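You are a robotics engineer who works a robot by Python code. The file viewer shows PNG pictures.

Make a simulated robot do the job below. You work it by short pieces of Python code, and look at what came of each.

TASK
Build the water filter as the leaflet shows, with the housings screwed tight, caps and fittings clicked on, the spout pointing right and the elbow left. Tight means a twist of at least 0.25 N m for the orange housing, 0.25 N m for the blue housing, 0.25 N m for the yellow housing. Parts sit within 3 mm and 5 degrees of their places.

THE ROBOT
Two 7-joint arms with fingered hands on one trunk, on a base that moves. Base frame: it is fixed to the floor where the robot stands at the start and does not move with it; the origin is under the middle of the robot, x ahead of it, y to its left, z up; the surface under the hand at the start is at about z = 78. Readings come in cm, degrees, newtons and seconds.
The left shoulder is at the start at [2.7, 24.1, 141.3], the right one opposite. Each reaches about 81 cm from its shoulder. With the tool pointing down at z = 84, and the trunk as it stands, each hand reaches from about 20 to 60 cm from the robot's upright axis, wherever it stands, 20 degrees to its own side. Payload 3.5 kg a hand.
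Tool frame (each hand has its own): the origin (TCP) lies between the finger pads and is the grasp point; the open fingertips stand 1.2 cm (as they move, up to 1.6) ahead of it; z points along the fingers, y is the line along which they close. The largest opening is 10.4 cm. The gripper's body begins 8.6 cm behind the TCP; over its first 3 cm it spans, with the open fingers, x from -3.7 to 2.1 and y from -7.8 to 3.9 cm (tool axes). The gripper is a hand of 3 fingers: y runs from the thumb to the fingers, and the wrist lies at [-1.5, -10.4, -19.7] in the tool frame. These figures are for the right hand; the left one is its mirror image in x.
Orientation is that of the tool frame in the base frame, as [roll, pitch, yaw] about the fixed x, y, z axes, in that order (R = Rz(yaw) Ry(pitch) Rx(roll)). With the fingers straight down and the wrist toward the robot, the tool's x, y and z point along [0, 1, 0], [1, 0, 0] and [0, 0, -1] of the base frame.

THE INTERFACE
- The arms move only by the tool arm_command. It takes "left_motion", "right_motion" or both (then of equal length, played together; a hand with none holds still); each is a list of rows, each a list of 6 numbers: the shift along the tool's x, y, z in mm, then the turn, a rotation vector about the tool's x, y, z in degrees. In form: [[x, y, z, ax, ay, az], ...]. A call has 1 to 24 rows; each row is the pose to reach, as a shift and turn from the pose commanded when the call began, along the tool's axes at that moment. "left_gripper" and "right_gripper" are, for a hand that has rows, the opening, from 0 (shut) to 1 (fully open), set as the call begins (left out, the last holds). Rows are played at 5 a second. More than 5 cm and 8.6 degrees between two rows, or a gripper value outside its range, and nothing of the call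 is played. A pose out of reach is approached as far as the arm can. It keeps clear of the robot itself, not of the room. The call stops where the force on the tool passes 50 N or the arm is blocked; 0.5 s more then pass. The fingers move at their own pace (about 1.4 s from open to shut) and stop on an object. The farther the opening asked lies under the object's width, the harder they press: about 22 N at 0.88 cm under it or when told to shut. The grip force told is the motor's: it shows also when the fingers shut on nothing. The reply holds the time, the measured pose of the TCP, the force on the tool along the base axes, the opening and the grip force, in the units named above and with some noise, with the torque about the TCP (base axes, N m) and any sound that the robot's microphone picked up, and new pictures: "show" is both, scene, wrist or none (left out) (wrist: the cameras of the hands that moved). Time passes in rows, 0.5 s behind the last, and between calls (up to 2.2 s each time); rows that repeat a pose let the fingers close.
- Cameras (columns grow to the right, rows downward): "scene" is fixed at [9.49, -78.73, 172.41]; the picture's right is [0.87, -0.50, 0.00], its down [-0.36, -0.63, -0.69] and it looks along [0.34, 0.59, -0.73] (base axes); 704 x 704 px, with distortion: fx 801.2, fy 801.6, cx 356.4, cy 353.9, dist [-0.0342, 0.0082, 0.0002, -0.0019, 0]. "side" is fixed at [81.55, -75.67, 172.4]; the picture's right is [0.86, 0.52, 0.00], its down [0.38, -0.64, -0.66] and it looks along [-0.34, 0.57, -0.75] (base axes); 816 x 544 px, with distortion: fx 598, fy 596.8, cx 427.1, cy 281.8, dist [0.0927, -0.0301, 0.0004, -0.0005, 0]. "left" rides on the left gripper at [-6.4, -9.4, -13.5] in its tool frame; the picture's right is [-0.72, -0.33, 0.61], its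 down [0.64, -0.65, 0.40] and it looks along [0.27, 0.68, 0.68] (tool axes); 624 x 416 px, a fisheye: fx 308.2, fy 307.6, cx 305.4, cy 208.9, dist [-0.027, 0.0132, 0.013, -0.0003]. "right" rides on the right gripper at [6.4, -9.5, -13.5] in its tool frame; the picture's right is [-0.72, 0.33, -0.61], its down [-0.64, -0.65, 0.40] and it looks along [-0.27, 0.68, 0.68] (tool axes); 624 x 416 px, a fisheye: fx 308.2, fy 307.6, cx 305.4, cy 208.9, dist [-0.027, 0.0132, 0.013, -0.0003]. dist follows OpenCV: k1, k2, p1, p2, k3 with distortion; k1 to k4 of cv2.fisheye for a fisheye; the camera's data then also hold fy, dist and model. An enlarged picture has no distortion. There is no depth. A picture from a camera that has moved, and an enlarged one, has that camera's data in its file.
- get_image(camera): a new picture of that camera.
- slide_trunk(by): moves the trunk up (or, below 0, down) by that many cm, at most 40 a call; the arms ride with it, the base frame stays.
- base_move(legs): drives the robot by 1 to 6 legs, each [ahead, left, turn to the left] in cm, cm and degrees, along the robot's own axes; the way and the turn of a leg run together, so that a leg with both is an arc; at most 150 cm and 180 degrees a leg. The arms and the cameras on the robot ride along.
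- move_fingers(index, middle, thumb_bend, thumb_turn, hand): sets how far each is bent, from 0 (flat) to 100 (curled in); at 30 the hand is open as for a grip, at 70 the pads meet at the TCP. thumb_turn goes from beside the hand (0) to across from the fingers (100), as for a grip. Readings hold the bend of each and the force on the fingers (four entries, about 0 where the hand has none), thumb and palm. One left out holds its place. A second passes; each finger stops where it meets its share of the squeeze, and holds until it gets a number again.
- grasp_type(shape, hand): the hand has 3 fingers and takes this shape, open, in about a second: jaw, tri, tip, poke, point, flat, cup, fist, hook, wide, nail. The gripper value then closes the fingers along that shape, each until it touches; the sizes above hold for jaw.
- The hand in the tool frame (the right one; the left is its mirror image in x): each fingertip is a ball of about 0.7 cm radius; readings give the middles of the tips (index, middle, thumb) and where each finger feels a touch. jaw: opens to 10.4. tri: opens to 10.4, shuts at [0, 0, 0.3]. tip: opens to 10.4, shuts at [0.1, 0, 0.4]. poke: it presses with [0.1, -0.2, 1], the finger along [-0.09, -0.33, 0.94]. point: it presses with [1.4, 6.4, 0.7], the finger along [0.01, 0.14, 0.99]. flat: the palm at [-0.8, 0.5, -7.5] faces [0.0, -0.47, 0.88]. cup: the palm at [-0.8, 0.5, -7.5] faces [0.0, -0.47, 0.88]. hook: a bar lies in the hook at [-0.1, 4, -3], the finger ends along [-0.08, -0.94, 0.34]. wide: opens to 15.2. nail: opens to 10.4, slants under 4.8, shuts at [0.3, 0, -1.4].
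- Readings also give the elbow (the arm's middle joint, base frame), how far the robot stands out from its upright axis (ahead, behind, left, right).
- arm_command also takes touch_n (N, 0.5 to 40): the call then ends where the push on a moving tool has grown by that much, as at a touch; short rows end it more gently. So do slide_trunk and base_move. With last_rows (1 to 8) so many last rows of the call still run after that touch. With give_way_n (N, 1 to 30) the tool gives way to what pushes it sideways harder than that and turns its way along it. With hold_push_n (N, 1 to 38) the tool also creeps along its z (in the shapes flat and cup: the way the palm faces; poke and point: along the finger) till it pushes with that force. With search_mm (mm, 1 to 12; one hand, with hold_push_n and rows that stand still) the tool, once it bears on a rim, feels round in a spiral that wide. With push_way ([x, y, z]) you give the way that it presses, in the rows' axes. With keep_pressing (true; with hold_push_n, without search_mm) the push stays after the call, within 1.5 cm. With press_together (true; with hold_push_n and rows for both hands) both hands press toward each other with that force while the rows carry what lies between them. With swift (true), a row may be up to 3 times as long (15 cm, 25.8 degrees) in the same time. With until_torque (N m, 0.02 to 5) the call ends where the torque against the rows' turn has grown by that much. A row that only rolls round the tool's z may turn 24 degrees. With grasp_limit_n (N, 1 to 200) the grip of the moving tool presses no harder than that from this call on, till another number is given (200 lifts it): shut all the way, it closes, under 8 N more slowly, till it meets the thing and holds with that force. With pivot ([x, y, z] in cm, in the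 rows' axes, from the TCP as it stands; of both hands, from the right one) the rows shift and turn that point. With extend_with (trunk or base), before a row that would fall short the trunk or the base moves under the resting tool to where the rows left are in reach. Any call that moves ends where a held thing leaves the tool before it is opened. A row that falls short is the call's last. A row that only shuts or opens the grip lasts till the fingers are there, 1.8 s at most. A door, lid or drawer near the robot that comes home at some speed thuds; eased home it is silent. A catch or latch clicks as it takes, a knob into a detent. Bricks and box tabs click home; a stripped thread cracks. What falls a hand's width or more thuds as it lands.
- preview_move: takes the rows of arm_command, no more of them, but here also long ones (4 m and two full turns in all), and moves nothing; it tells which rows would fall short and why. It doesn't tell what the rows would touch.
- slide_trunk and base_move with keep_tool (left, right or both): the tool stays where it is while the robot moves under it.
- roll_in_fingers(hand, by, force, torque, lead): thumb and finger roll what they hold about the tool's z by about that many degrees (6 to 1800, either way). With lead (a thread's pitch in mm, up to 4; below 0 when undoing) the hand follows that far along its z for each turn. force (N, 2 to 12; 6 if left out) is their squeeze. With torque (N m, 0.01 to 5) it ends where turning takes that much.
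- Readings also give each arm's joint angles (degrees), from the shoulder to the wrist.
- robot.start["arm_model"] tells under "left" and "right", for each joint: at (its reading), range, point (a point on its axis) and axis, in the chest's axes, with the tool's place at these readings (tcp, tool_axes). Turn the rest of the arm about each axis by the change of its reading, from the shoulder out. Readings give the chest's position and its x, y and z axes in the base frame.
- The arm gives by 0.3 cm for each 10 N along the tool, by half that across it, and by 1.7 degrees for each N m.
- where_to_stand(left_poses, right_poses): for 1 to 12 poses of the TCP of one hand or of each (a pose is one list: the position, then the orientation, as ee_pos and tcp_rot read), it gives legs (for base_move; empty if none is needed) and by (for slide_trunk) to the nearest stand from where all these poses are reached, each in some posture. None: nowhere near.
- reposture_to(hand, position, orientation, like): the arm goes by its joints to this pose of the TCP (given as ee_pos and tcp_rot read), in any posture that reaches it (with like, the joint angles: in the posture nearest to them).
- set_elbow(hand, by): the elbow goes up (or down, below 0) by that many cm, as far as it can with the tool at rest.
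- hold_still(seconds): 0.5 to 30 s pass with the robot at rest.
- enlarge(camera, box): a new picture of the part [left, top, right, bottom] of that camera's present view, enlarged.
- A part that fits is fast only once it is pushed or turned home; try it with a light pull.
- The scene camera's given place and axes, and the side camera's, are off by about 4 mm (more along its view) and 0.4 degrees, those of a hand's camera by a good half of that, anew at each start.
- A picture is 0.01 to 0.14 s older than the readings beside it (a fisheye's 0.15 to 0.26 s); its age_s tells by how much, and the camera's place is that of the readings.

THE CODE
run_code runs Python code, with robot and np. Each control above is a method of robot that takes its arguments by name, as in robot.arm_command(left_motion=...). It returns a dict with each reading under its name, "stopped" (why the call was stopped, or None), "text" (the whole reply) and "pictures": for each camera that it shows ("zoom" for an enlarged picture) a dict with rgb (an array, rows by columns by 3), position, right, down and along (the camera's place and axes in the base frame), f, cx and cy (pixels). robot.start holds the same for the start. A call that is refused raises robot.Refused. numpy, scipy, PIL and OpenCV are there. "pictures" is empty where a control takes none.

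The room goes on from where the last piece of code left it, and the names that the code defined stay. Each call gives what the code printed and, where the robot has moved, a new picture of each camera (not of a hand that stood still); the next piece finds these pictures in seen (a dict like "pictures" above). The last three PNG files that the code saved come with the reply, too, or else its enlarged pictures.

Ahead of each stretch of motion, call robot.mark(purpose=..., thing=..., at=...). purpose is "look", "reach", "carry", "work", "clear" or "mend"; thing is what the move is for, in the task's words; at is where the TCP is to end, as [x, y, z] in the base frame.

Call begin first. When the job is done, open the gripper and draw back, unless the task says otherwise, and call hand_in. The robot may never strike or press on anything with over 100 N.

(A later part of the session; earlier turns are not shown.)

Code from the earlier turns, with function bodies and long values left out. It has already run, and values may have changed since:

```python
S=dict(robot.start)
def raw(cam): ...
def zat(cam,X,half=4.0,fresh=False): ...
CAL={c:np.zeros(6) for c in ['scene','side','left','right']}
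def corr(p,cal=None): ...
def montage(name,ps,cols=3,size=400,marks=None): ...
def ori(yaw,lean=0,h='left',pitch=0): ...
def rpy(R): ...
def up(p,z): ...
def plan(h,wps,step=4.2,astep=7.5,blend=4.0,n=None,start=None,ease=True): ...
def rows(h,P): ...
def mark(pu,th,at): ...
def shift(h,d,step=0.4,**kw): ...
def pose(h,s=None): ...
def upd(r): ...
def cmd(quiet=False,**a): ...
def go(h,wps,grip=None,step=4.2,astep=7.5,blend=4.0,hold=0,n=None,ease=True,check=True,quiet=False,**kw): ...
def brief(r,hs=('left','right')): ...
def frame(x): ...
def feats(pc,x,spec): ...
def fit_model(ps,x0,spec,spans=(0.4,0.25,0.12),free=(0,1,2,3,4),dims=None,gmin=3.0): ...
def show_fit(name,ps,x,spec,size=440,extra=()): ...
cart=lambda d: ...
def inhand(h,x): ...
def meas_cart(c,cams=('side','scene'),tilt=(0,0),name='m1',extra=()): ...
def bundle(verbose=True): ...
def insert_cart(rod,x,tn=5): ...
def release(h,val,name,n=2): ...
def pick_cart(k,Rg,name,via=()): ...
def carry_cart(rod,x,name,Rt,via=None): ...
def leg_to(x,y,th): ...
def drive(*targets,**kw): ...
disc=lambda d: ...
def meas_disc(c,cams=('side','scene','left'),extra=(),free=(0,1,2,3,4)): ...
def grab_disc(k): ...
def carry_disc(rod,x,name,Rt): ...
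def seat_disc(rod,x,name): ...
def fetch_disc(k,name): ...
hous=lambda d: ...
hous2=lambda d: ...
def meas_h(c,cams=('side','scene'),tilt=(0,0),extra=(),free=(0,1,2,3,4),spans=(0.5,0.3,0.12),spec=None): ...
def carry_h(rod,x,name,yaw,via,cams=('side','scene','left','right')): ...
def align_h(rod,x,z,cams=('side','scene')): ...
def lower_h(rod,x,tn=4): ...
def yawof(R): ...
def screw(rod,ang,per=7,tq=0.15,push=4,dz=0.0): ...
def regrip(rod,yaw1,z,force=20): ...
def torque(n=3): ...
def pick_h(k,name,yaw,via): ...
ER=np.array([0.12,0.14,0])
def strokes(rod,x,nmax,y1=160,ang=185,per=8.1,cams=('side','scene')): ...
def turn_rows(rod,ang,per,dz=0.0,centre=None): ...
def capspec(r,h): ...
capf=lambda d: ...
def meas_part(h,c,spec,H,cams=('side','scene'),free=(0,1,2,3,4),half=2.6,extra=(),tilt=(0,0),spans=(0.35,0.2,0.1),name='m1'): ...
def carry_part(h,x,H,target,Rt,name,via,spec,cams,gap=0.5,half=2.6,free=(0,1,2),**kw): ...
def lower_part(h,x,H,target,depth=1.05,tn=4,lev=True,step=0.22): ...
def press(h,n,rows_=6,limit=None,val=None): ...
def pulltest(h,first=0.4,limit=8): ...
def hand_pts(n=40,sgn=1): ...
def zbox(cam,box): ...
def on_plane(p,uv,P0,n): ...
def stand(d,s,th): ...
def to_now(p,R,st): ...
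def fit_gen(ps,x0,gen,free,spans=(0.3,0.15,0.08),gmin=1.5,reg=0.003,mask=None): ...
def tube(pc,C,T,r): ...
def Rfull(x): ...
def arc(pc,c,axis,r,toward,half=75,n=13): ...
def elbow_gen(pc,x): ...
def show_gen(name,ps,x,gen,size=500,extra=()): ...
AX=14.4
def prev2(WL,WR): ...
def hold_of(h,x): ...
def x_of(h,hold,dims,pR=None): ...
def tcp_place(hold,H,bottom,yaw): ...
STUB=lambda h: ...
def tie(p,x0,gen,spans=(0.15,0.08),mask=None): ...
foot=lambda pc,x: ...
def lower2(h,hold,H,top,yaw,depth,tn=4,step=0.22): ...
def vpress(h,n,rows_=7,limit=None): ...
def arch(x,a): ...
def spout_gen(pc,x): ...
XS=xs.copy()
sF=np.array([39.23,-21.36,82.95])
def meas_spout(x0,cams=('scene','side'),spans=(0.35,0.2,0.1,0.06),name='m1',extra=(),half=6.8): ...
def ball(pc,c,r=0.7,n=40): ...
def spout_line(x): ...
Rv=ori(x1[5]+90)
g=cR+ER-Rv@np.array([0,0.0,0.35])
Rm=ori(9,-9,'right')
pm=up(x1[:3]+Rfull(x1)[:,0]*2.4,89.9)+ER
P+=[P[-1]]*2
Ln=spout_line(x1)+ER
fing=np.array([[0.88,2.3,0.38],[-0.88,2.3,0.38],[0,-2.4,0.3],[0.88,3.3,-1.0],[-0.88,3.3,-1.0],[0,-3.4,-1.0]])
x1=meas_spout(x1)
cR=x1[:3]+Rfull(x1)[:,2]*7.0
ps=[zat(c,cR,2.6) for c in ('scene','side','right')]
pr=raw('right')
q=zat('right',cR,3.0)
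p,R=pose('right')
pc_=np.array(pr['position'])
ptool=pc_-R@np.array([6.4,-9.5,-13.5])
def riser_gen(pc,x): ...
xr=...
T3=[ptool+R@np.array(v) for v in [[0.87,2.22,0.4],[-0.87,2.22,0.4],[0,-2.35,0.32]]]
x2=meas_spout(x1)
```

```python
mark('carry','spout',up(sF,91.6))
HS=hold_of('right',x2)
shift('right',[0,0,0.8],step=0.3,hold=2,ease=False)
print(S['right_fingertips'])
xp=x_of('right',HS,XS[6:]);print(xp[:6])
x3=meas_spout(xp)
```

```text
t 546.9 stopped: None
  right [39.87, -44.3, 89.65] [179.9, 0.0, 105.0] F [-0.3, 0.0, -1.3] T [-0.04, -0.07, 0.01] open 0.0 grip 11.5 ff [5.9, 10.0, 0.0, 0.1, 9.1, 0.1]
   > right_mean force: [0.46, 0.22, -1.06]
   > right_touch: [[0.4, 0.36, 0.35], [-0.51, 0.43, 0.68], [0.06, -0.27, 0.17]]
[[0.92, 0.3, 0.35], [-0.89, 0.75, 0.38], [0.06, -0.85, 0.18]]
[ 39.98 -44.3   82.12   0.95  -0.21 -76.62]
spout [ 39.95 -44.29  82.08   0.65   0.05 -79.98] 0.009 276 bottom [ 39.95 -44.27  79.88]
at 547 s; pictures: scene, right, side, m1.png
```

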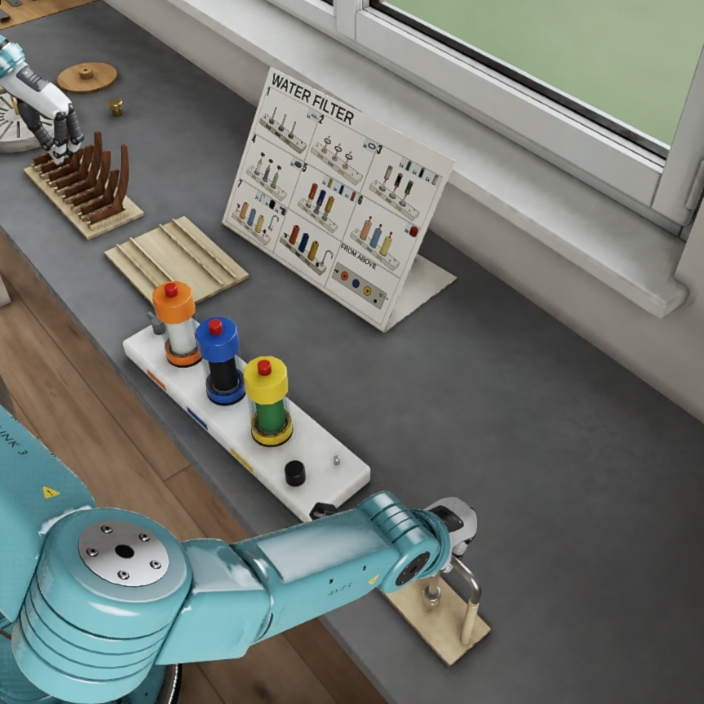

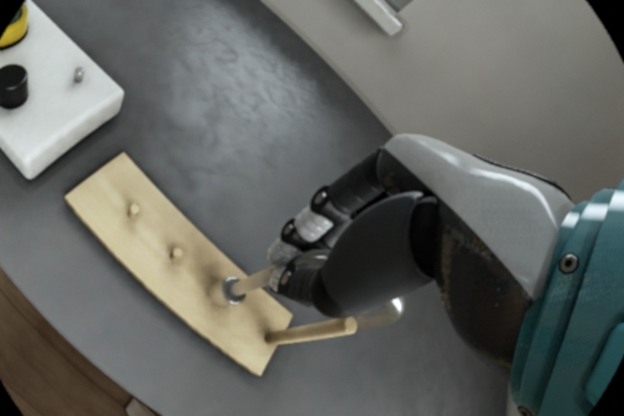

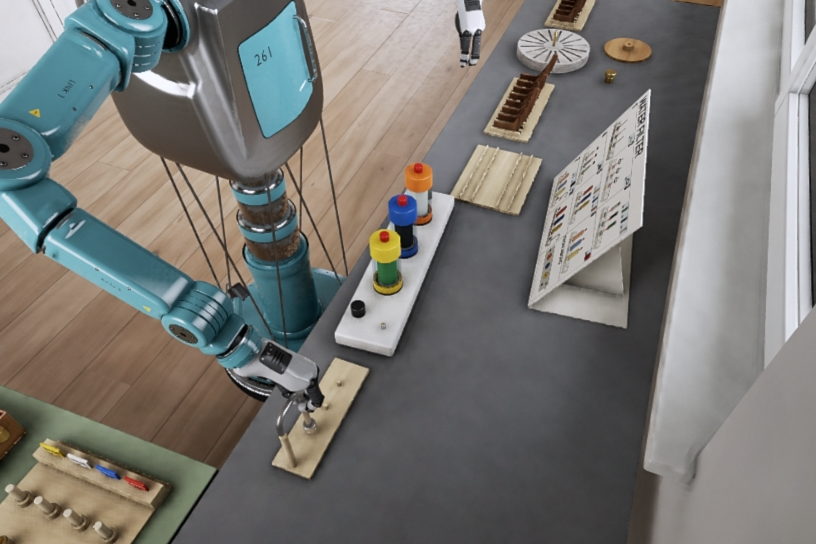

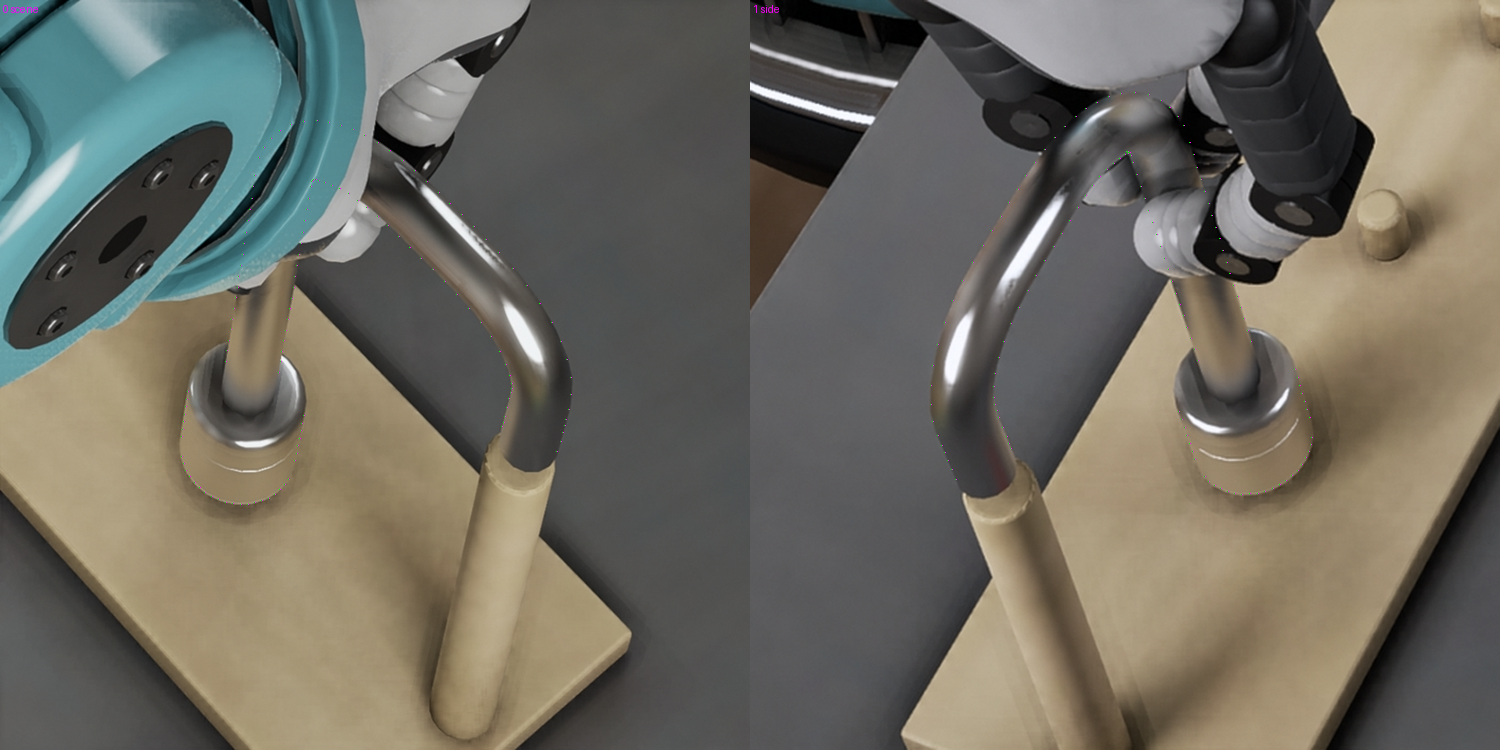

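```python
HS=hold_of('right',x3)
t,Rt=tcp_place(HS,2.2,sF+[0,0,1.2],AX-90+2);p,R=pose('right');print(t,rpy(Rt))
mark('carry','spout',t-[0,0,2.35])
W=[(p+[0,0,1.5],R,0.5),(p+[0,0.8,6.4],R,4),(t+[0,-2,1.6],Rt,2.5),(t,Rt)]
go('right',W,step=2.4,hold=2)
print(S['right_fingertips'],S['right_elbow'])
xp=x_of('right',HS,XS[6:]);print(xp[:6])
x4=meas_spout(xp,spans=(0.8,0.5,0.35,0.2,0.1,0.06),extra=[sF])
```

```text
[ 39.16 -21.35  93.88] [179.970911507796, 0.5998183232499819, 111.37731125317306]
t 550.2 stopped: None
  right [38.96, -21.3, 93.73] [-179.8, 0.2, 111.3] F [-0.1, 0.4, -1.1] T [0.01, -0.01, 0.04] open 0.02 grip 12.0 ff [7.0, 8.8, 0.1, 0.1, 8.1, 0.1]
   > right_mean force: [-0.42, 0.17, -1.1]
   > right_touch: [[0.34, 0.25, 0.26], [-0.69, 0.64, 0.37], [0.09, -0.04, 0.28]]
[[0.75, 0.1, 0.28], [-0.98, 0.77, 0.45], [0.1, -0.54, 0.2]] [12.99, -47.16, 122.21]
[ 39.07 -21.38  86.29   0.29   0.35 -73.69]
spout [ 38.63 -21.05  85.81  -0.07   4.   -75.58] 0.015 205 bottom [ 38.48 -21.05  83.61]
at 550 s; pictures: scene, right, side, m1.png
```

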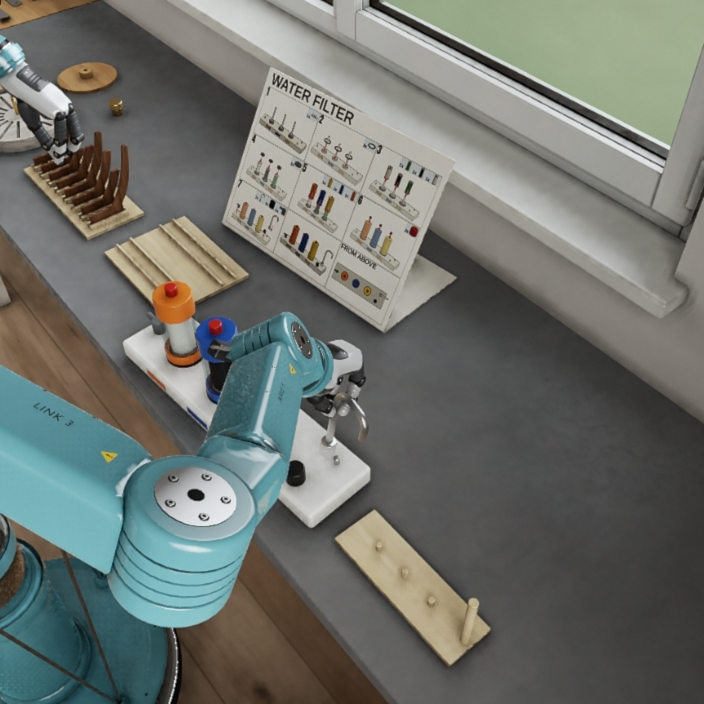

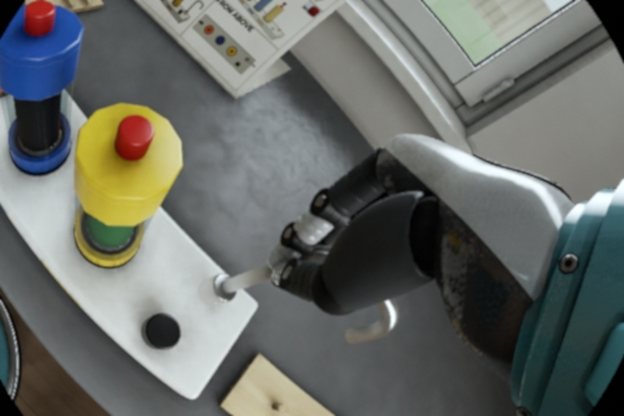

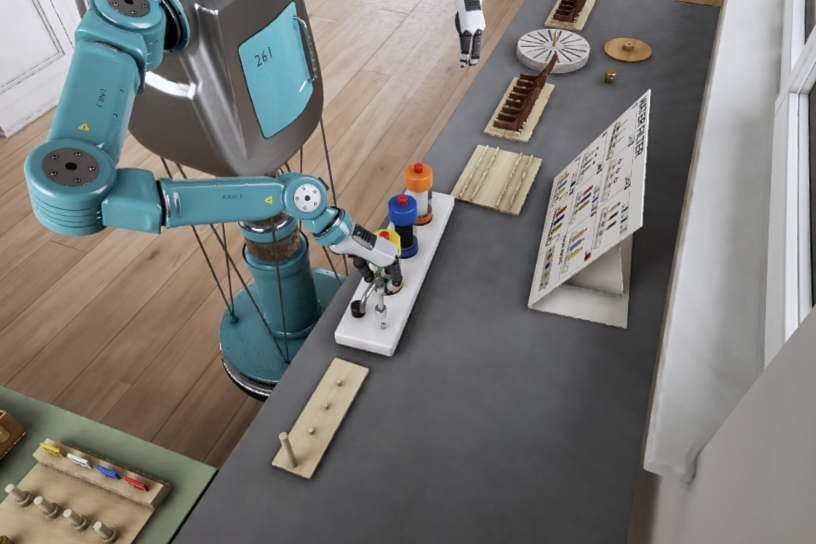

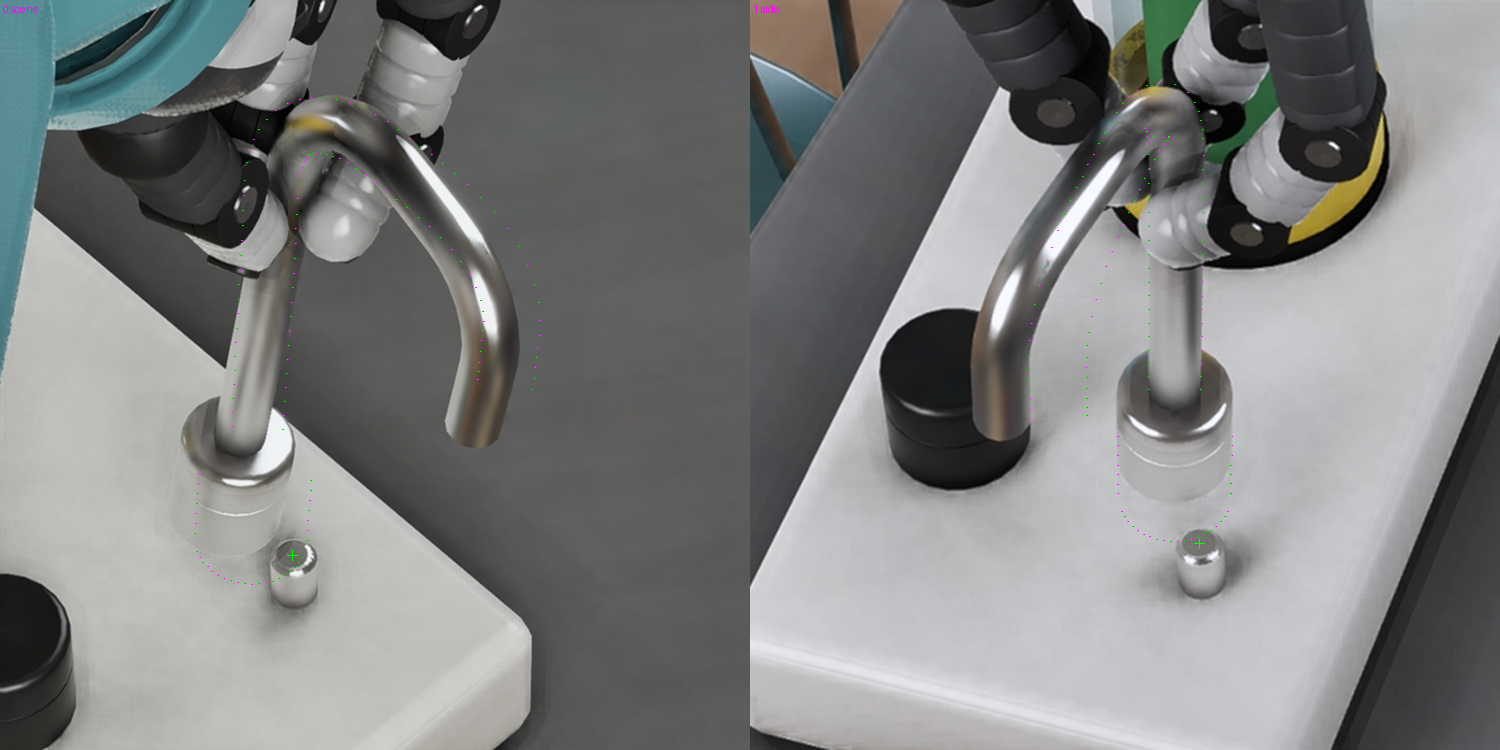

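```python
def multi_spout(x0,piv=7.2,ts=(0,5,10),ys=(0,-10,-20),name='m1',extra=(),cams=('scene','side')):
    for c in CAL: raw(c)
    ps=[zat(c,x0[:3]+Rfull(x0)@[2.5,0,4.4],7.2) for c in cams];out=[];c0=x0[:3]+Rfull(x0)[:,2]*piv
    for tx in ts:
        for ty in ts:
            for yw in ys:
                y=x0.copy();y[3]+=tx;y[4]+=ty;y[5]+=yw;y[:3]=c0-frame(y)[:,2]*piv
                x,e,n=fit_gen(ps,y,spout_gen,[0,1,2,3,4,5],spans=(0.5,0.3,0.15,0.08));out.append((e/n,e,n,x))
    out.sort(key=lambda b:b[0])
    for o in out[:4]: print(o[3][:6],o[1],o[2])
    x=out[0][3];print('bottom',x[:3]-frame(x)[:,2]*2.2);show_gen(name,ps,x,spout_gen,size=750,extra=extra);return x
x4=multi_spout(xp,ts=(2,6),ys=(-5,-12,-20),extra=[sF])
```

```text
[ 38.46 -20.74  86.39   4.21   7.15 -86.34] 0.007 276
[ 38.46 -20.74  86.39   4.2    7.14 -86.33] 0.008 278
[ 38.46 -20.74  86.39   4.17   7.1  -86.22] 0.008 277
[ 38.46 -20.74  86.38   4.2    7.14 -86.34] 0.008 277
bottom [ 38.18 -20.58  84.21]
at 550 s; pictures: m1.png
```

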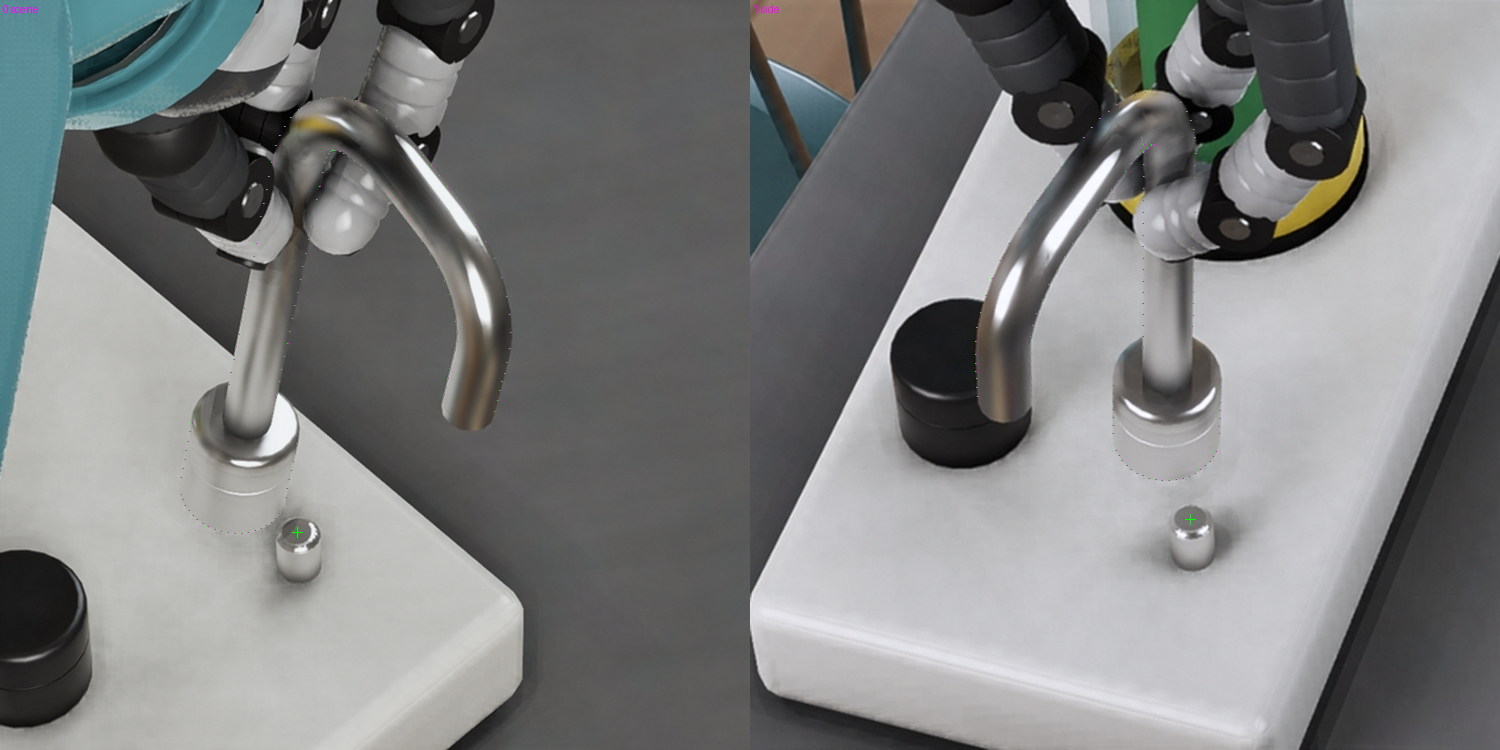

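```python
HS=hold_of('right',x4)
t,Rt=tcp_place(HS,2.2,sF+[0,0,0.4],AX-90+0.5);p,R=pose('right');print(t,rpy(Rt))
go('right',[(t,Rt)],step=0.6,astep=4.5,hold=1)
print(S['right_fingertips'],S['right_elbow'])
xp=x_of('right',HS,XS[6:]);print(xp[:6])
x5=multi_spout(xp,ts=(0,2),ys=(0,-4),extra=[sF])
```

```text
[ 38.92 -21.54  93.03] [175.02903172183866, 6.707002689970468, 122.22206420433166]
t 551.6 stopped: None
  right [39.03, -21.52, 93.08] [175.2, 6.8, 122.5] F [0.7, -0.2, -0.5] T [0.01, -0.02, 0.0] open 0.02 grip 11.8 ff [7.2, 8.8, 0.0, 0.1, 8.0, 0.1]
   > right_touch: [[0.37, 0.17, 0.26], [-0.6, 0.68, 0.43], [0.13, 0.01, 0.14]]
[[0.75, 0.1, 0.28], [-0.98, 0.77, 0.45], [0.1, -0.54, 0.2]] [12.14, -47.7, 122.09]
[ 39.29 -21.33  85.57  -0.2    0.06 -74.8 ]
[ 39.3  -21.35  85.59  -0.13   0.23 -74.92] 0.007 282
[ 39.3  -21.35  85.59  -0.14   0.22 -74.91] 0.007 282
[ 39.3  -21.35  85.6   -0.14   0.23 -74.92] 0.008 282
[ 39.3  -21.35  85.59  -0.14   0.22 -74.91] 0.008 282
bottom [ 39.29 -21.35  83.39]
at 552 s; pictures: scene, right, side, m1.png
```

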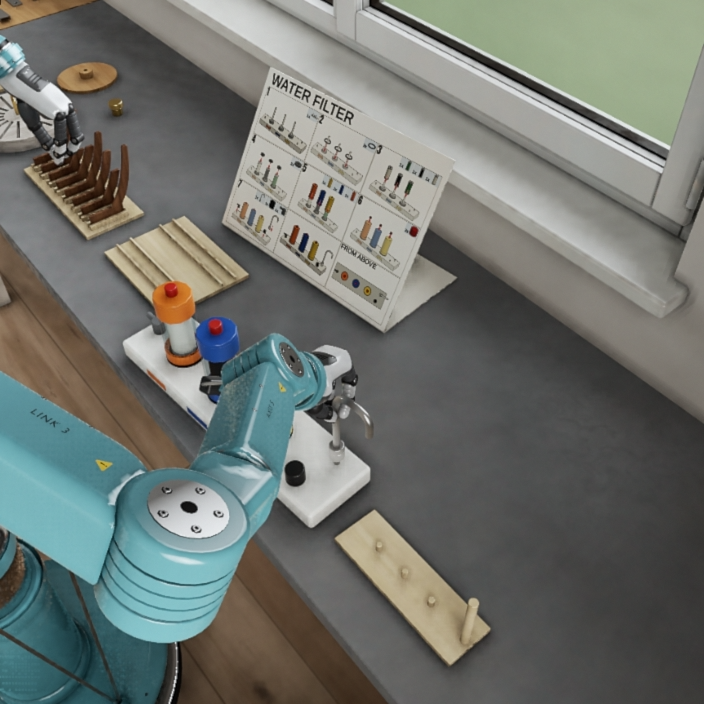

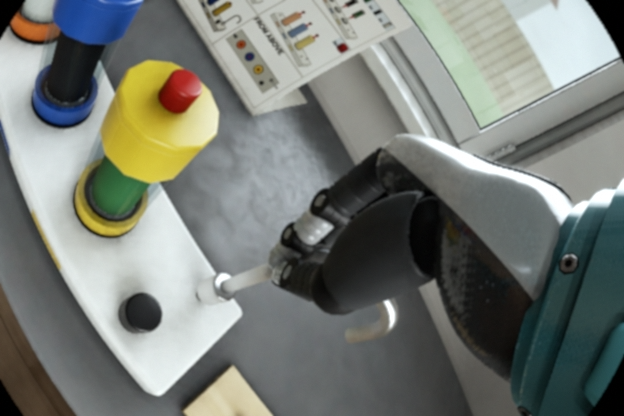

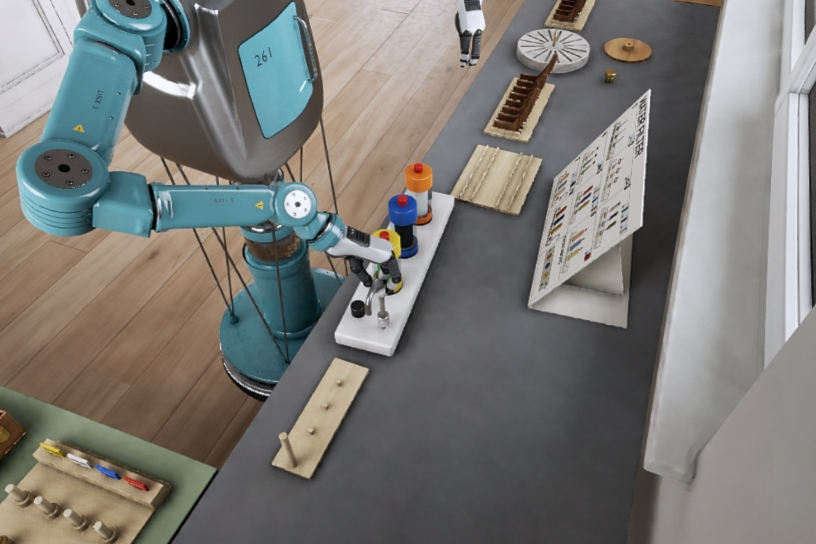

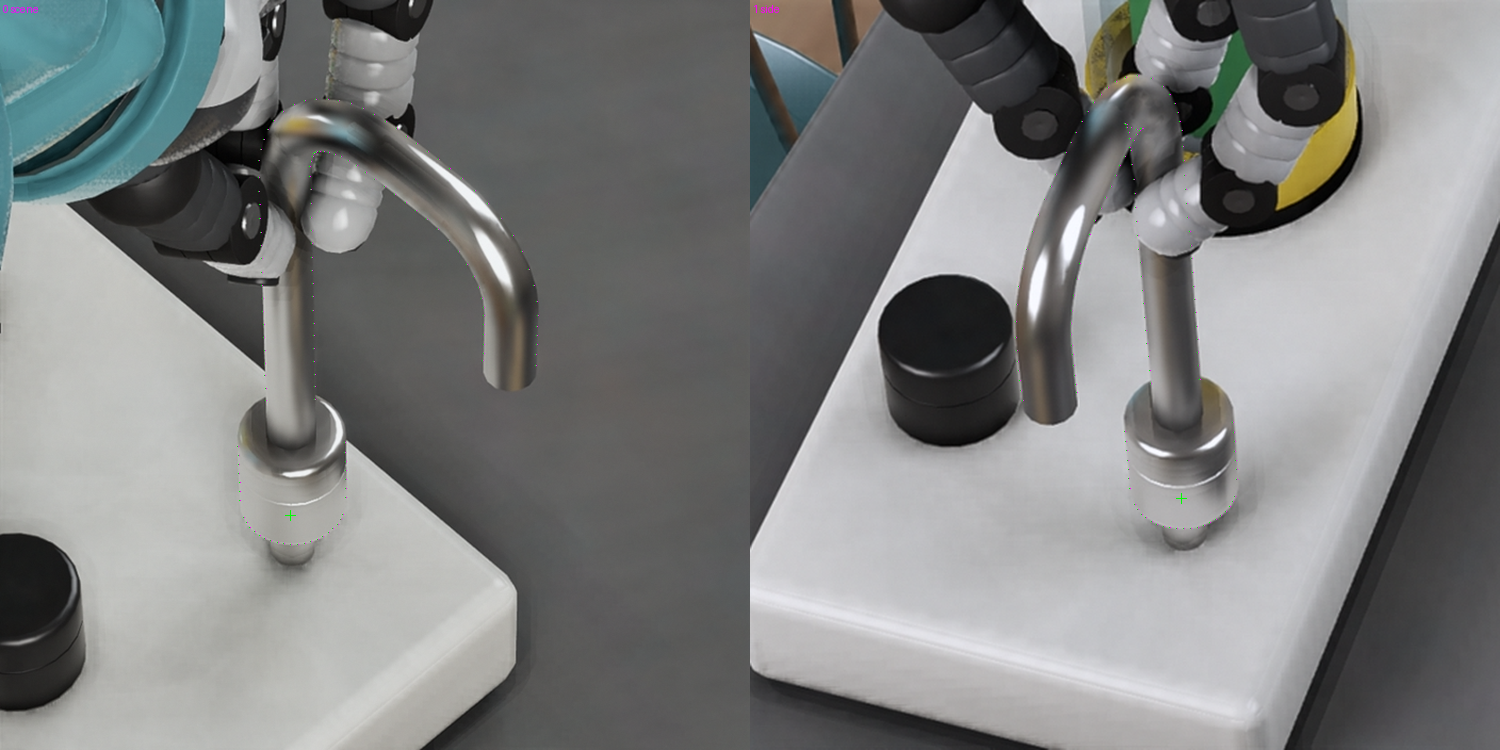

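```python
HS=hold_of('right',x5)
x=lower2('right',HS,2.2,sF,AX-90,1.2)
x6=meas_spout(np.array([*x,*XS[6:]]))
```

```text
t 553.5 stopped: None
  right [38.81, -21.38, 91.48] [174.8, 7.3, 121.9] F [0.0, -0.4, 2.0] T [-0.02, 0.0, 0.01] open 0.02 grip 12.5 ff [7.3, 8.9, 0.1, 0.0, 8.4, 0.1]
   > right_touch: [[0.45, 0.21, 0.34], [-0.62, 0.69, 0.46], [0.16, 0.01, 0.11]]
bottom [ 39.25 -21.4   81.8 ] depth 1.15 [ -0.32  -0.35 -75.5 ]
spout [ 39.22 -21.33  84.15  -0.17   0.09 -75.77] 0.007 285 bottom [ 39.22 -21.33  81.95]
at 553 s; pictures: scene, right, side, m1.png
```

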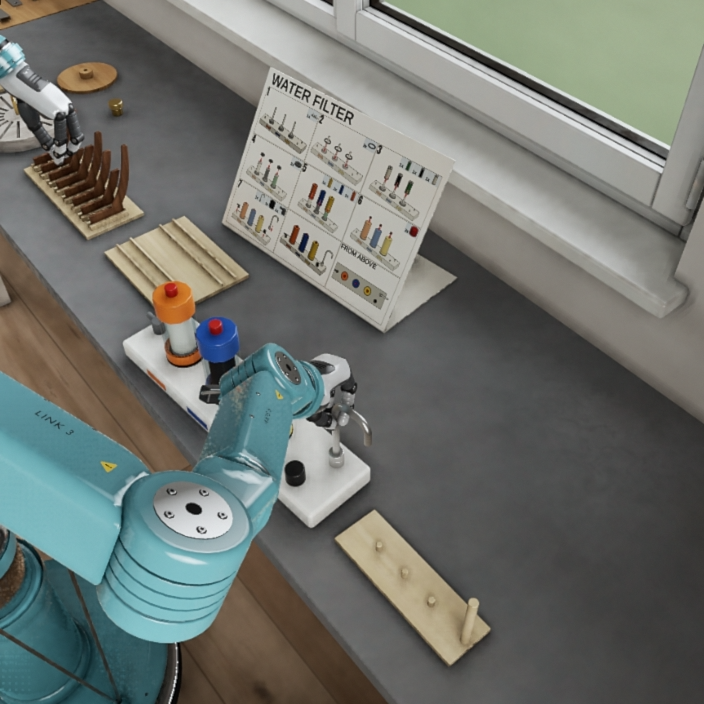

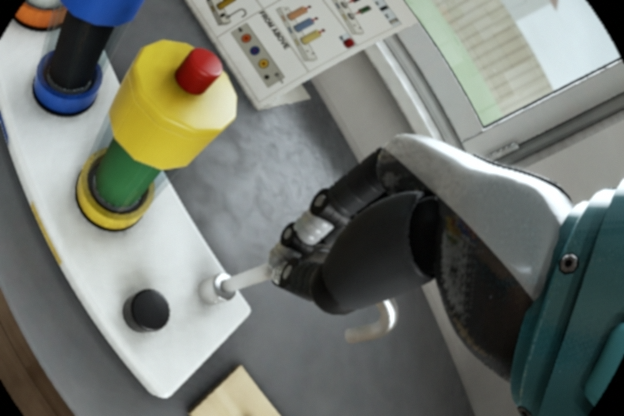

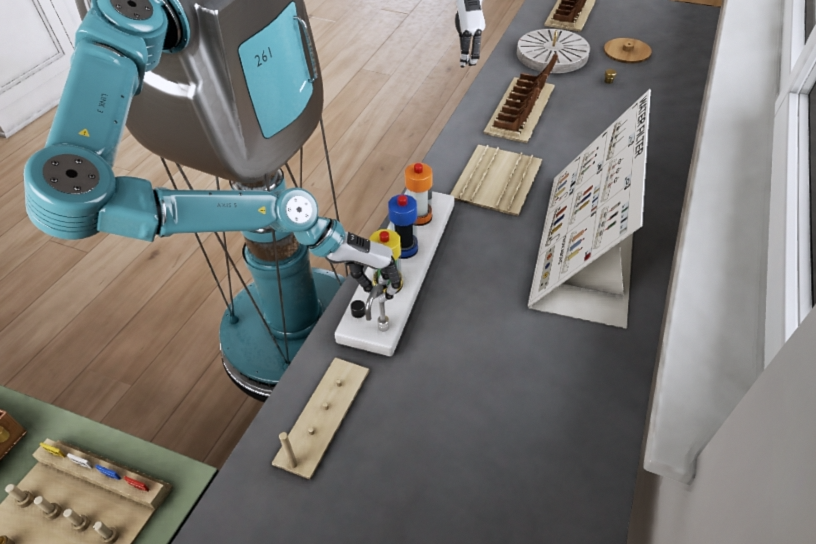

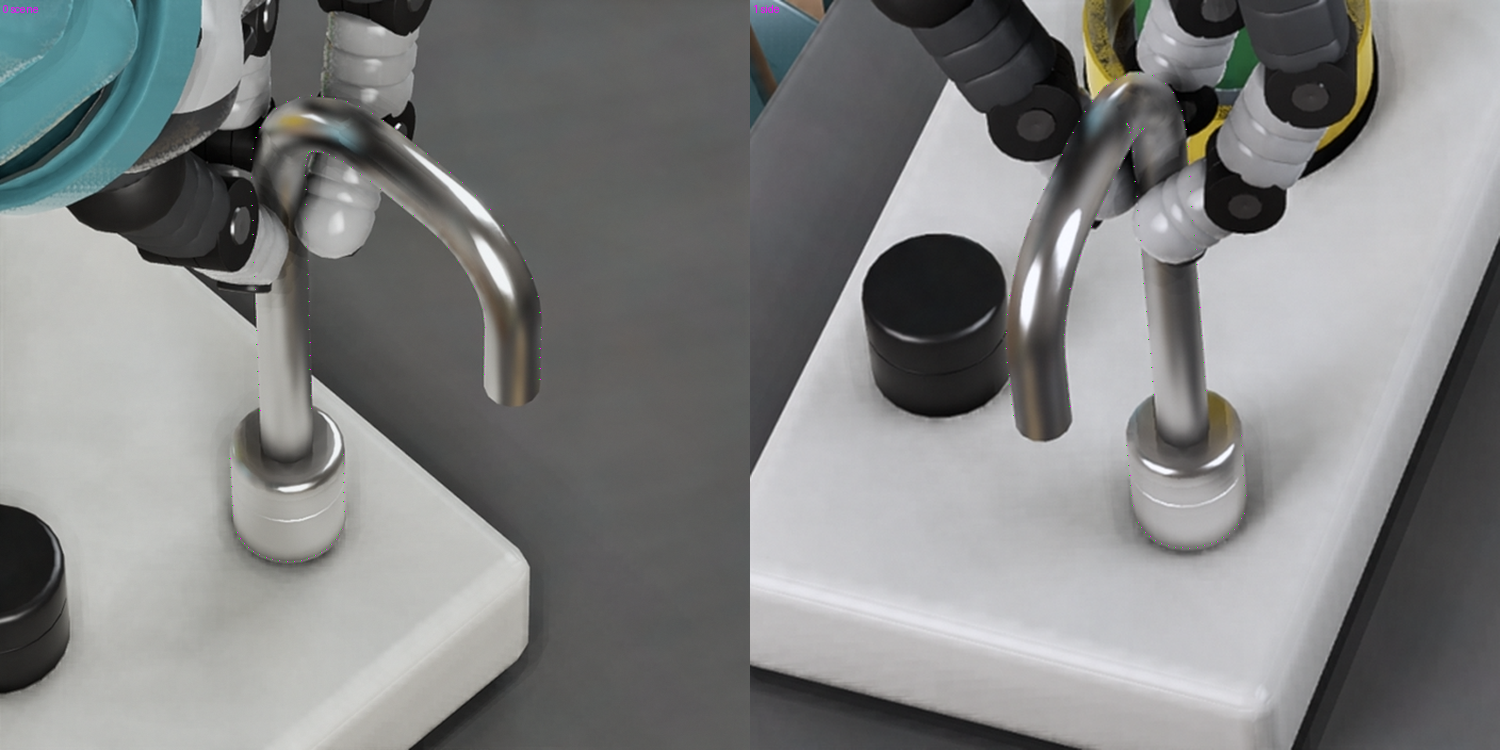

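```python
mark('work','spout',pose('right')[0]-[0,0,0.2])
r=vpress('right',12,7)
print(S['right_fingertips'])
x7=meas_spout(x6)
```

```text
t 555.2 stopped: None
  right [38.68, -21.56, 91.15] [174.6, 7.1, 121.8] F [-3.0, -3.1, 9.6] T [0.01, -0.01, 0.02] open 0.03 grip 12.3 ff [9.6, 10.4, 0.0, 0.0, 10.8, 0.1]
   > right_mean force: [-2.34, -2.17, 8.17]
   > right_touch: [[0.36, 0.16, 0.13], [-0.5, 0.62, 0.23], [0.07, -0.01, 0.22]]
   > heard: snap
sank 0.35
[[0.87, 0.05, 0.28], [-0.92, 0.64, 0.29], [0.13, -0.44, 0.11]]
spout [ 39.23 -21.37  84.02  -0.18   0.03 -75.78] 0.006 285 bottom [ 39.23 -21.38  81.82]
at 555 s; pictures: scene, right, side, m1.png
```

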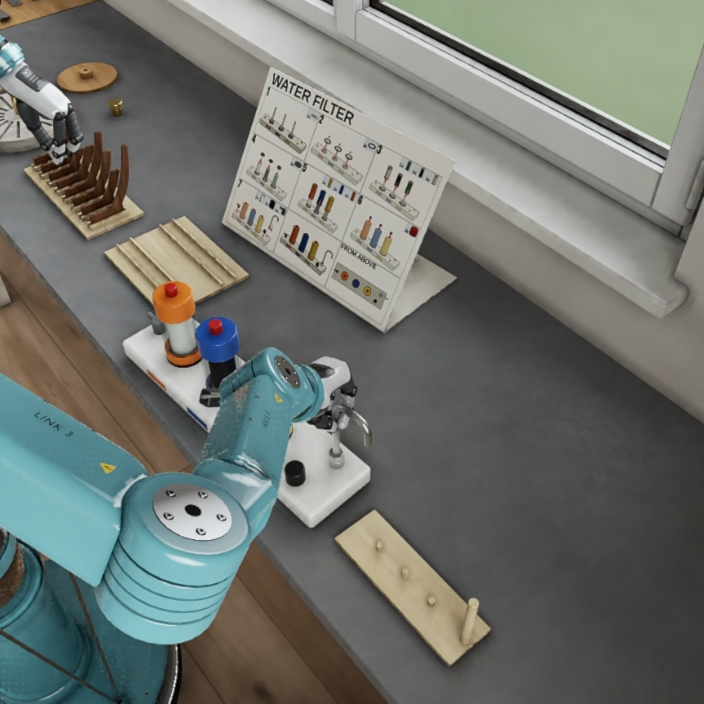

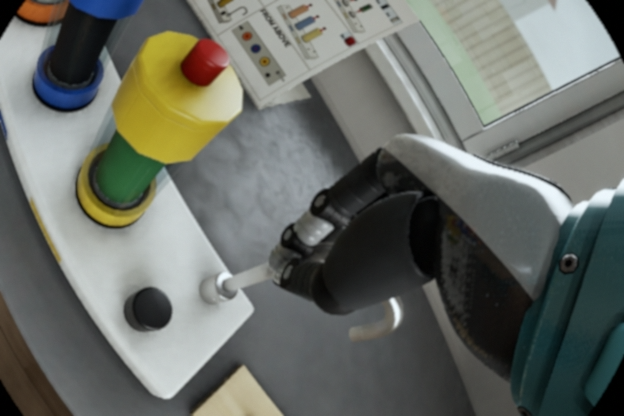

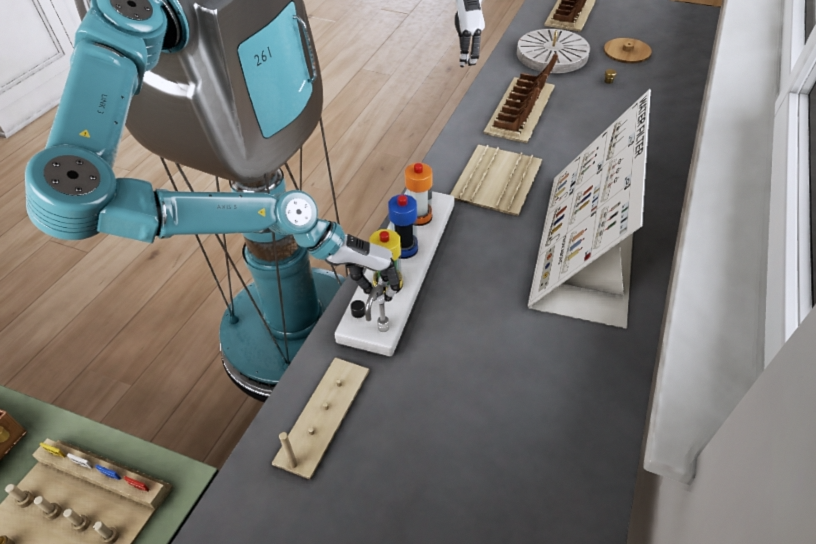

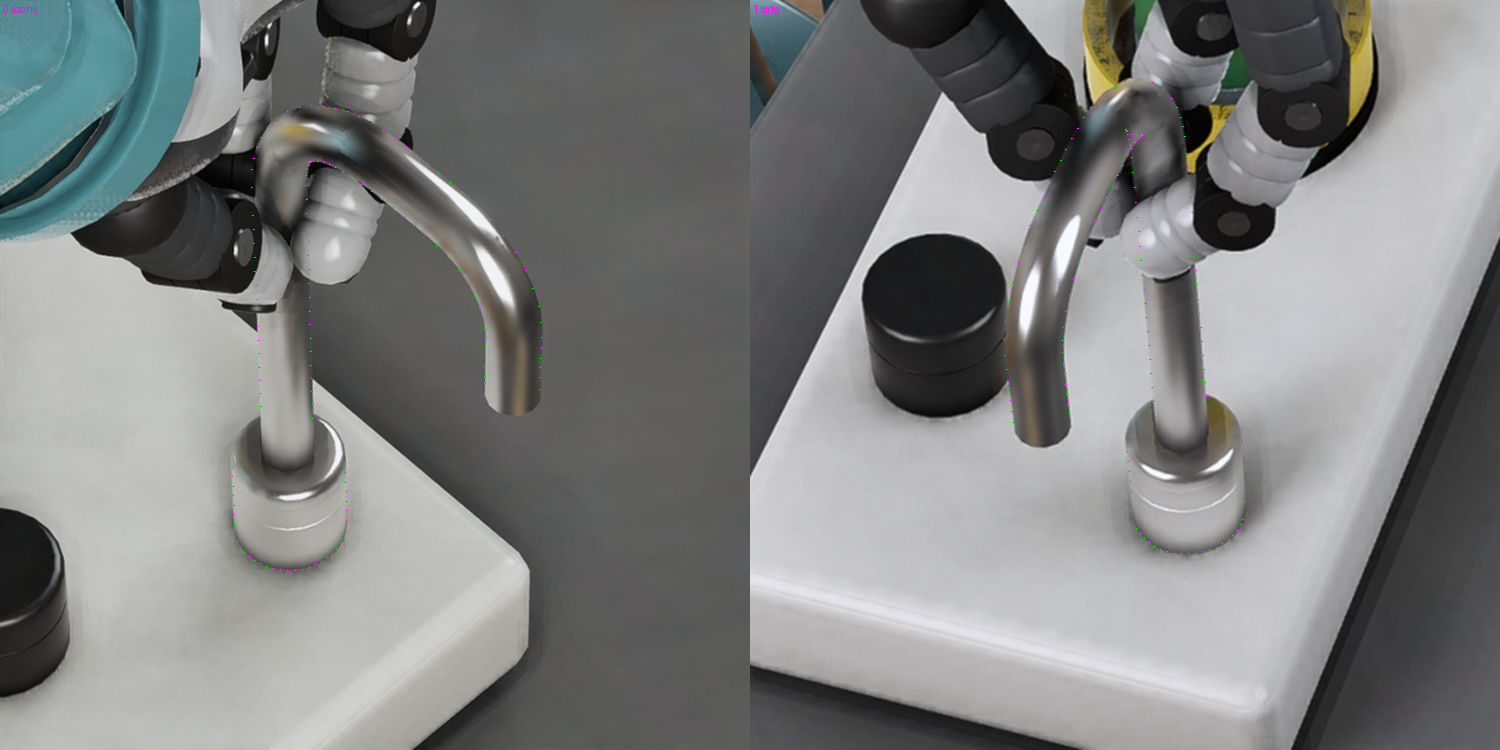

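```python
z0=pose('right')[0][2]
shift('right',[0.12,0.12,0.5],step=0.17,hold=2,ease=False)
if S['right_mean force'][2]>-2.2:
    shift('right',[0,0,0.5],step=0.08,touch_n=max(3.0+S['right_mean force'][2],0.8),ease=False)
print('rose',round(pose('right')[0][2]-z0,2))
x8=meas_spout(x7)
if abs(x8[2]-x7[2])<0.08:
    release('right',0.55,'spout');print(S['right_opening'],S['right_contact_force'],S['right_fingertips'])
```

```text
t 556.4 stopped: None
  right [38.79, -21.48, 91.11] [174.9, 7.0, 121.8] F [-2.3, -3.2, 2.0] T [-0.01, -0.02, -0.02] open 0.02 grip 11.8 ff [9.3, 10.0, 0.0, 0.1, 9.7, 0.0]
   > right_mean force: [-3.27, -3.53, 2.03]
   > right_touch: [[0.37, 0.26, 0.09], [-0.69, 0.62, 0.2], [0.17, -0.02, 0.19]]
t 558.6 stopped: stopped in row 7 (right hand): the force on the tool changed by as much as was asked; the commanded pose now lies on the row's line, as far along as the tool got
  right [38.78, -21.49, 91.15] [175.4, 7.1, 121.7] F [-1.3, -4.0, -0.3] T [-0.01, 0.03, -0.01] open 0.02 grip 11.8 ff [8.7, 9.4, 0.0, 0.0, 8.8, 0.0]
   > right_touch: [[0.47, 0.14, 0.06], [-0.6, 0.69, 0.13], [0.11, -0.01, 0.14]]
rose -0.03
spout [ 39.23 -21.38  84.02  -0.2    0.   -75.73] 0.007 285 bottom [ 39.23 -21.39  81.82]
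5.64 [-0.5, -0.2, 0.4] [[0.75, 3.55, 0.47], [-0.97, 3.56, 0.39], [-0.12, -3.68, 0.33]]
at 561 s; pictures: scene, right, side, m1.png
```

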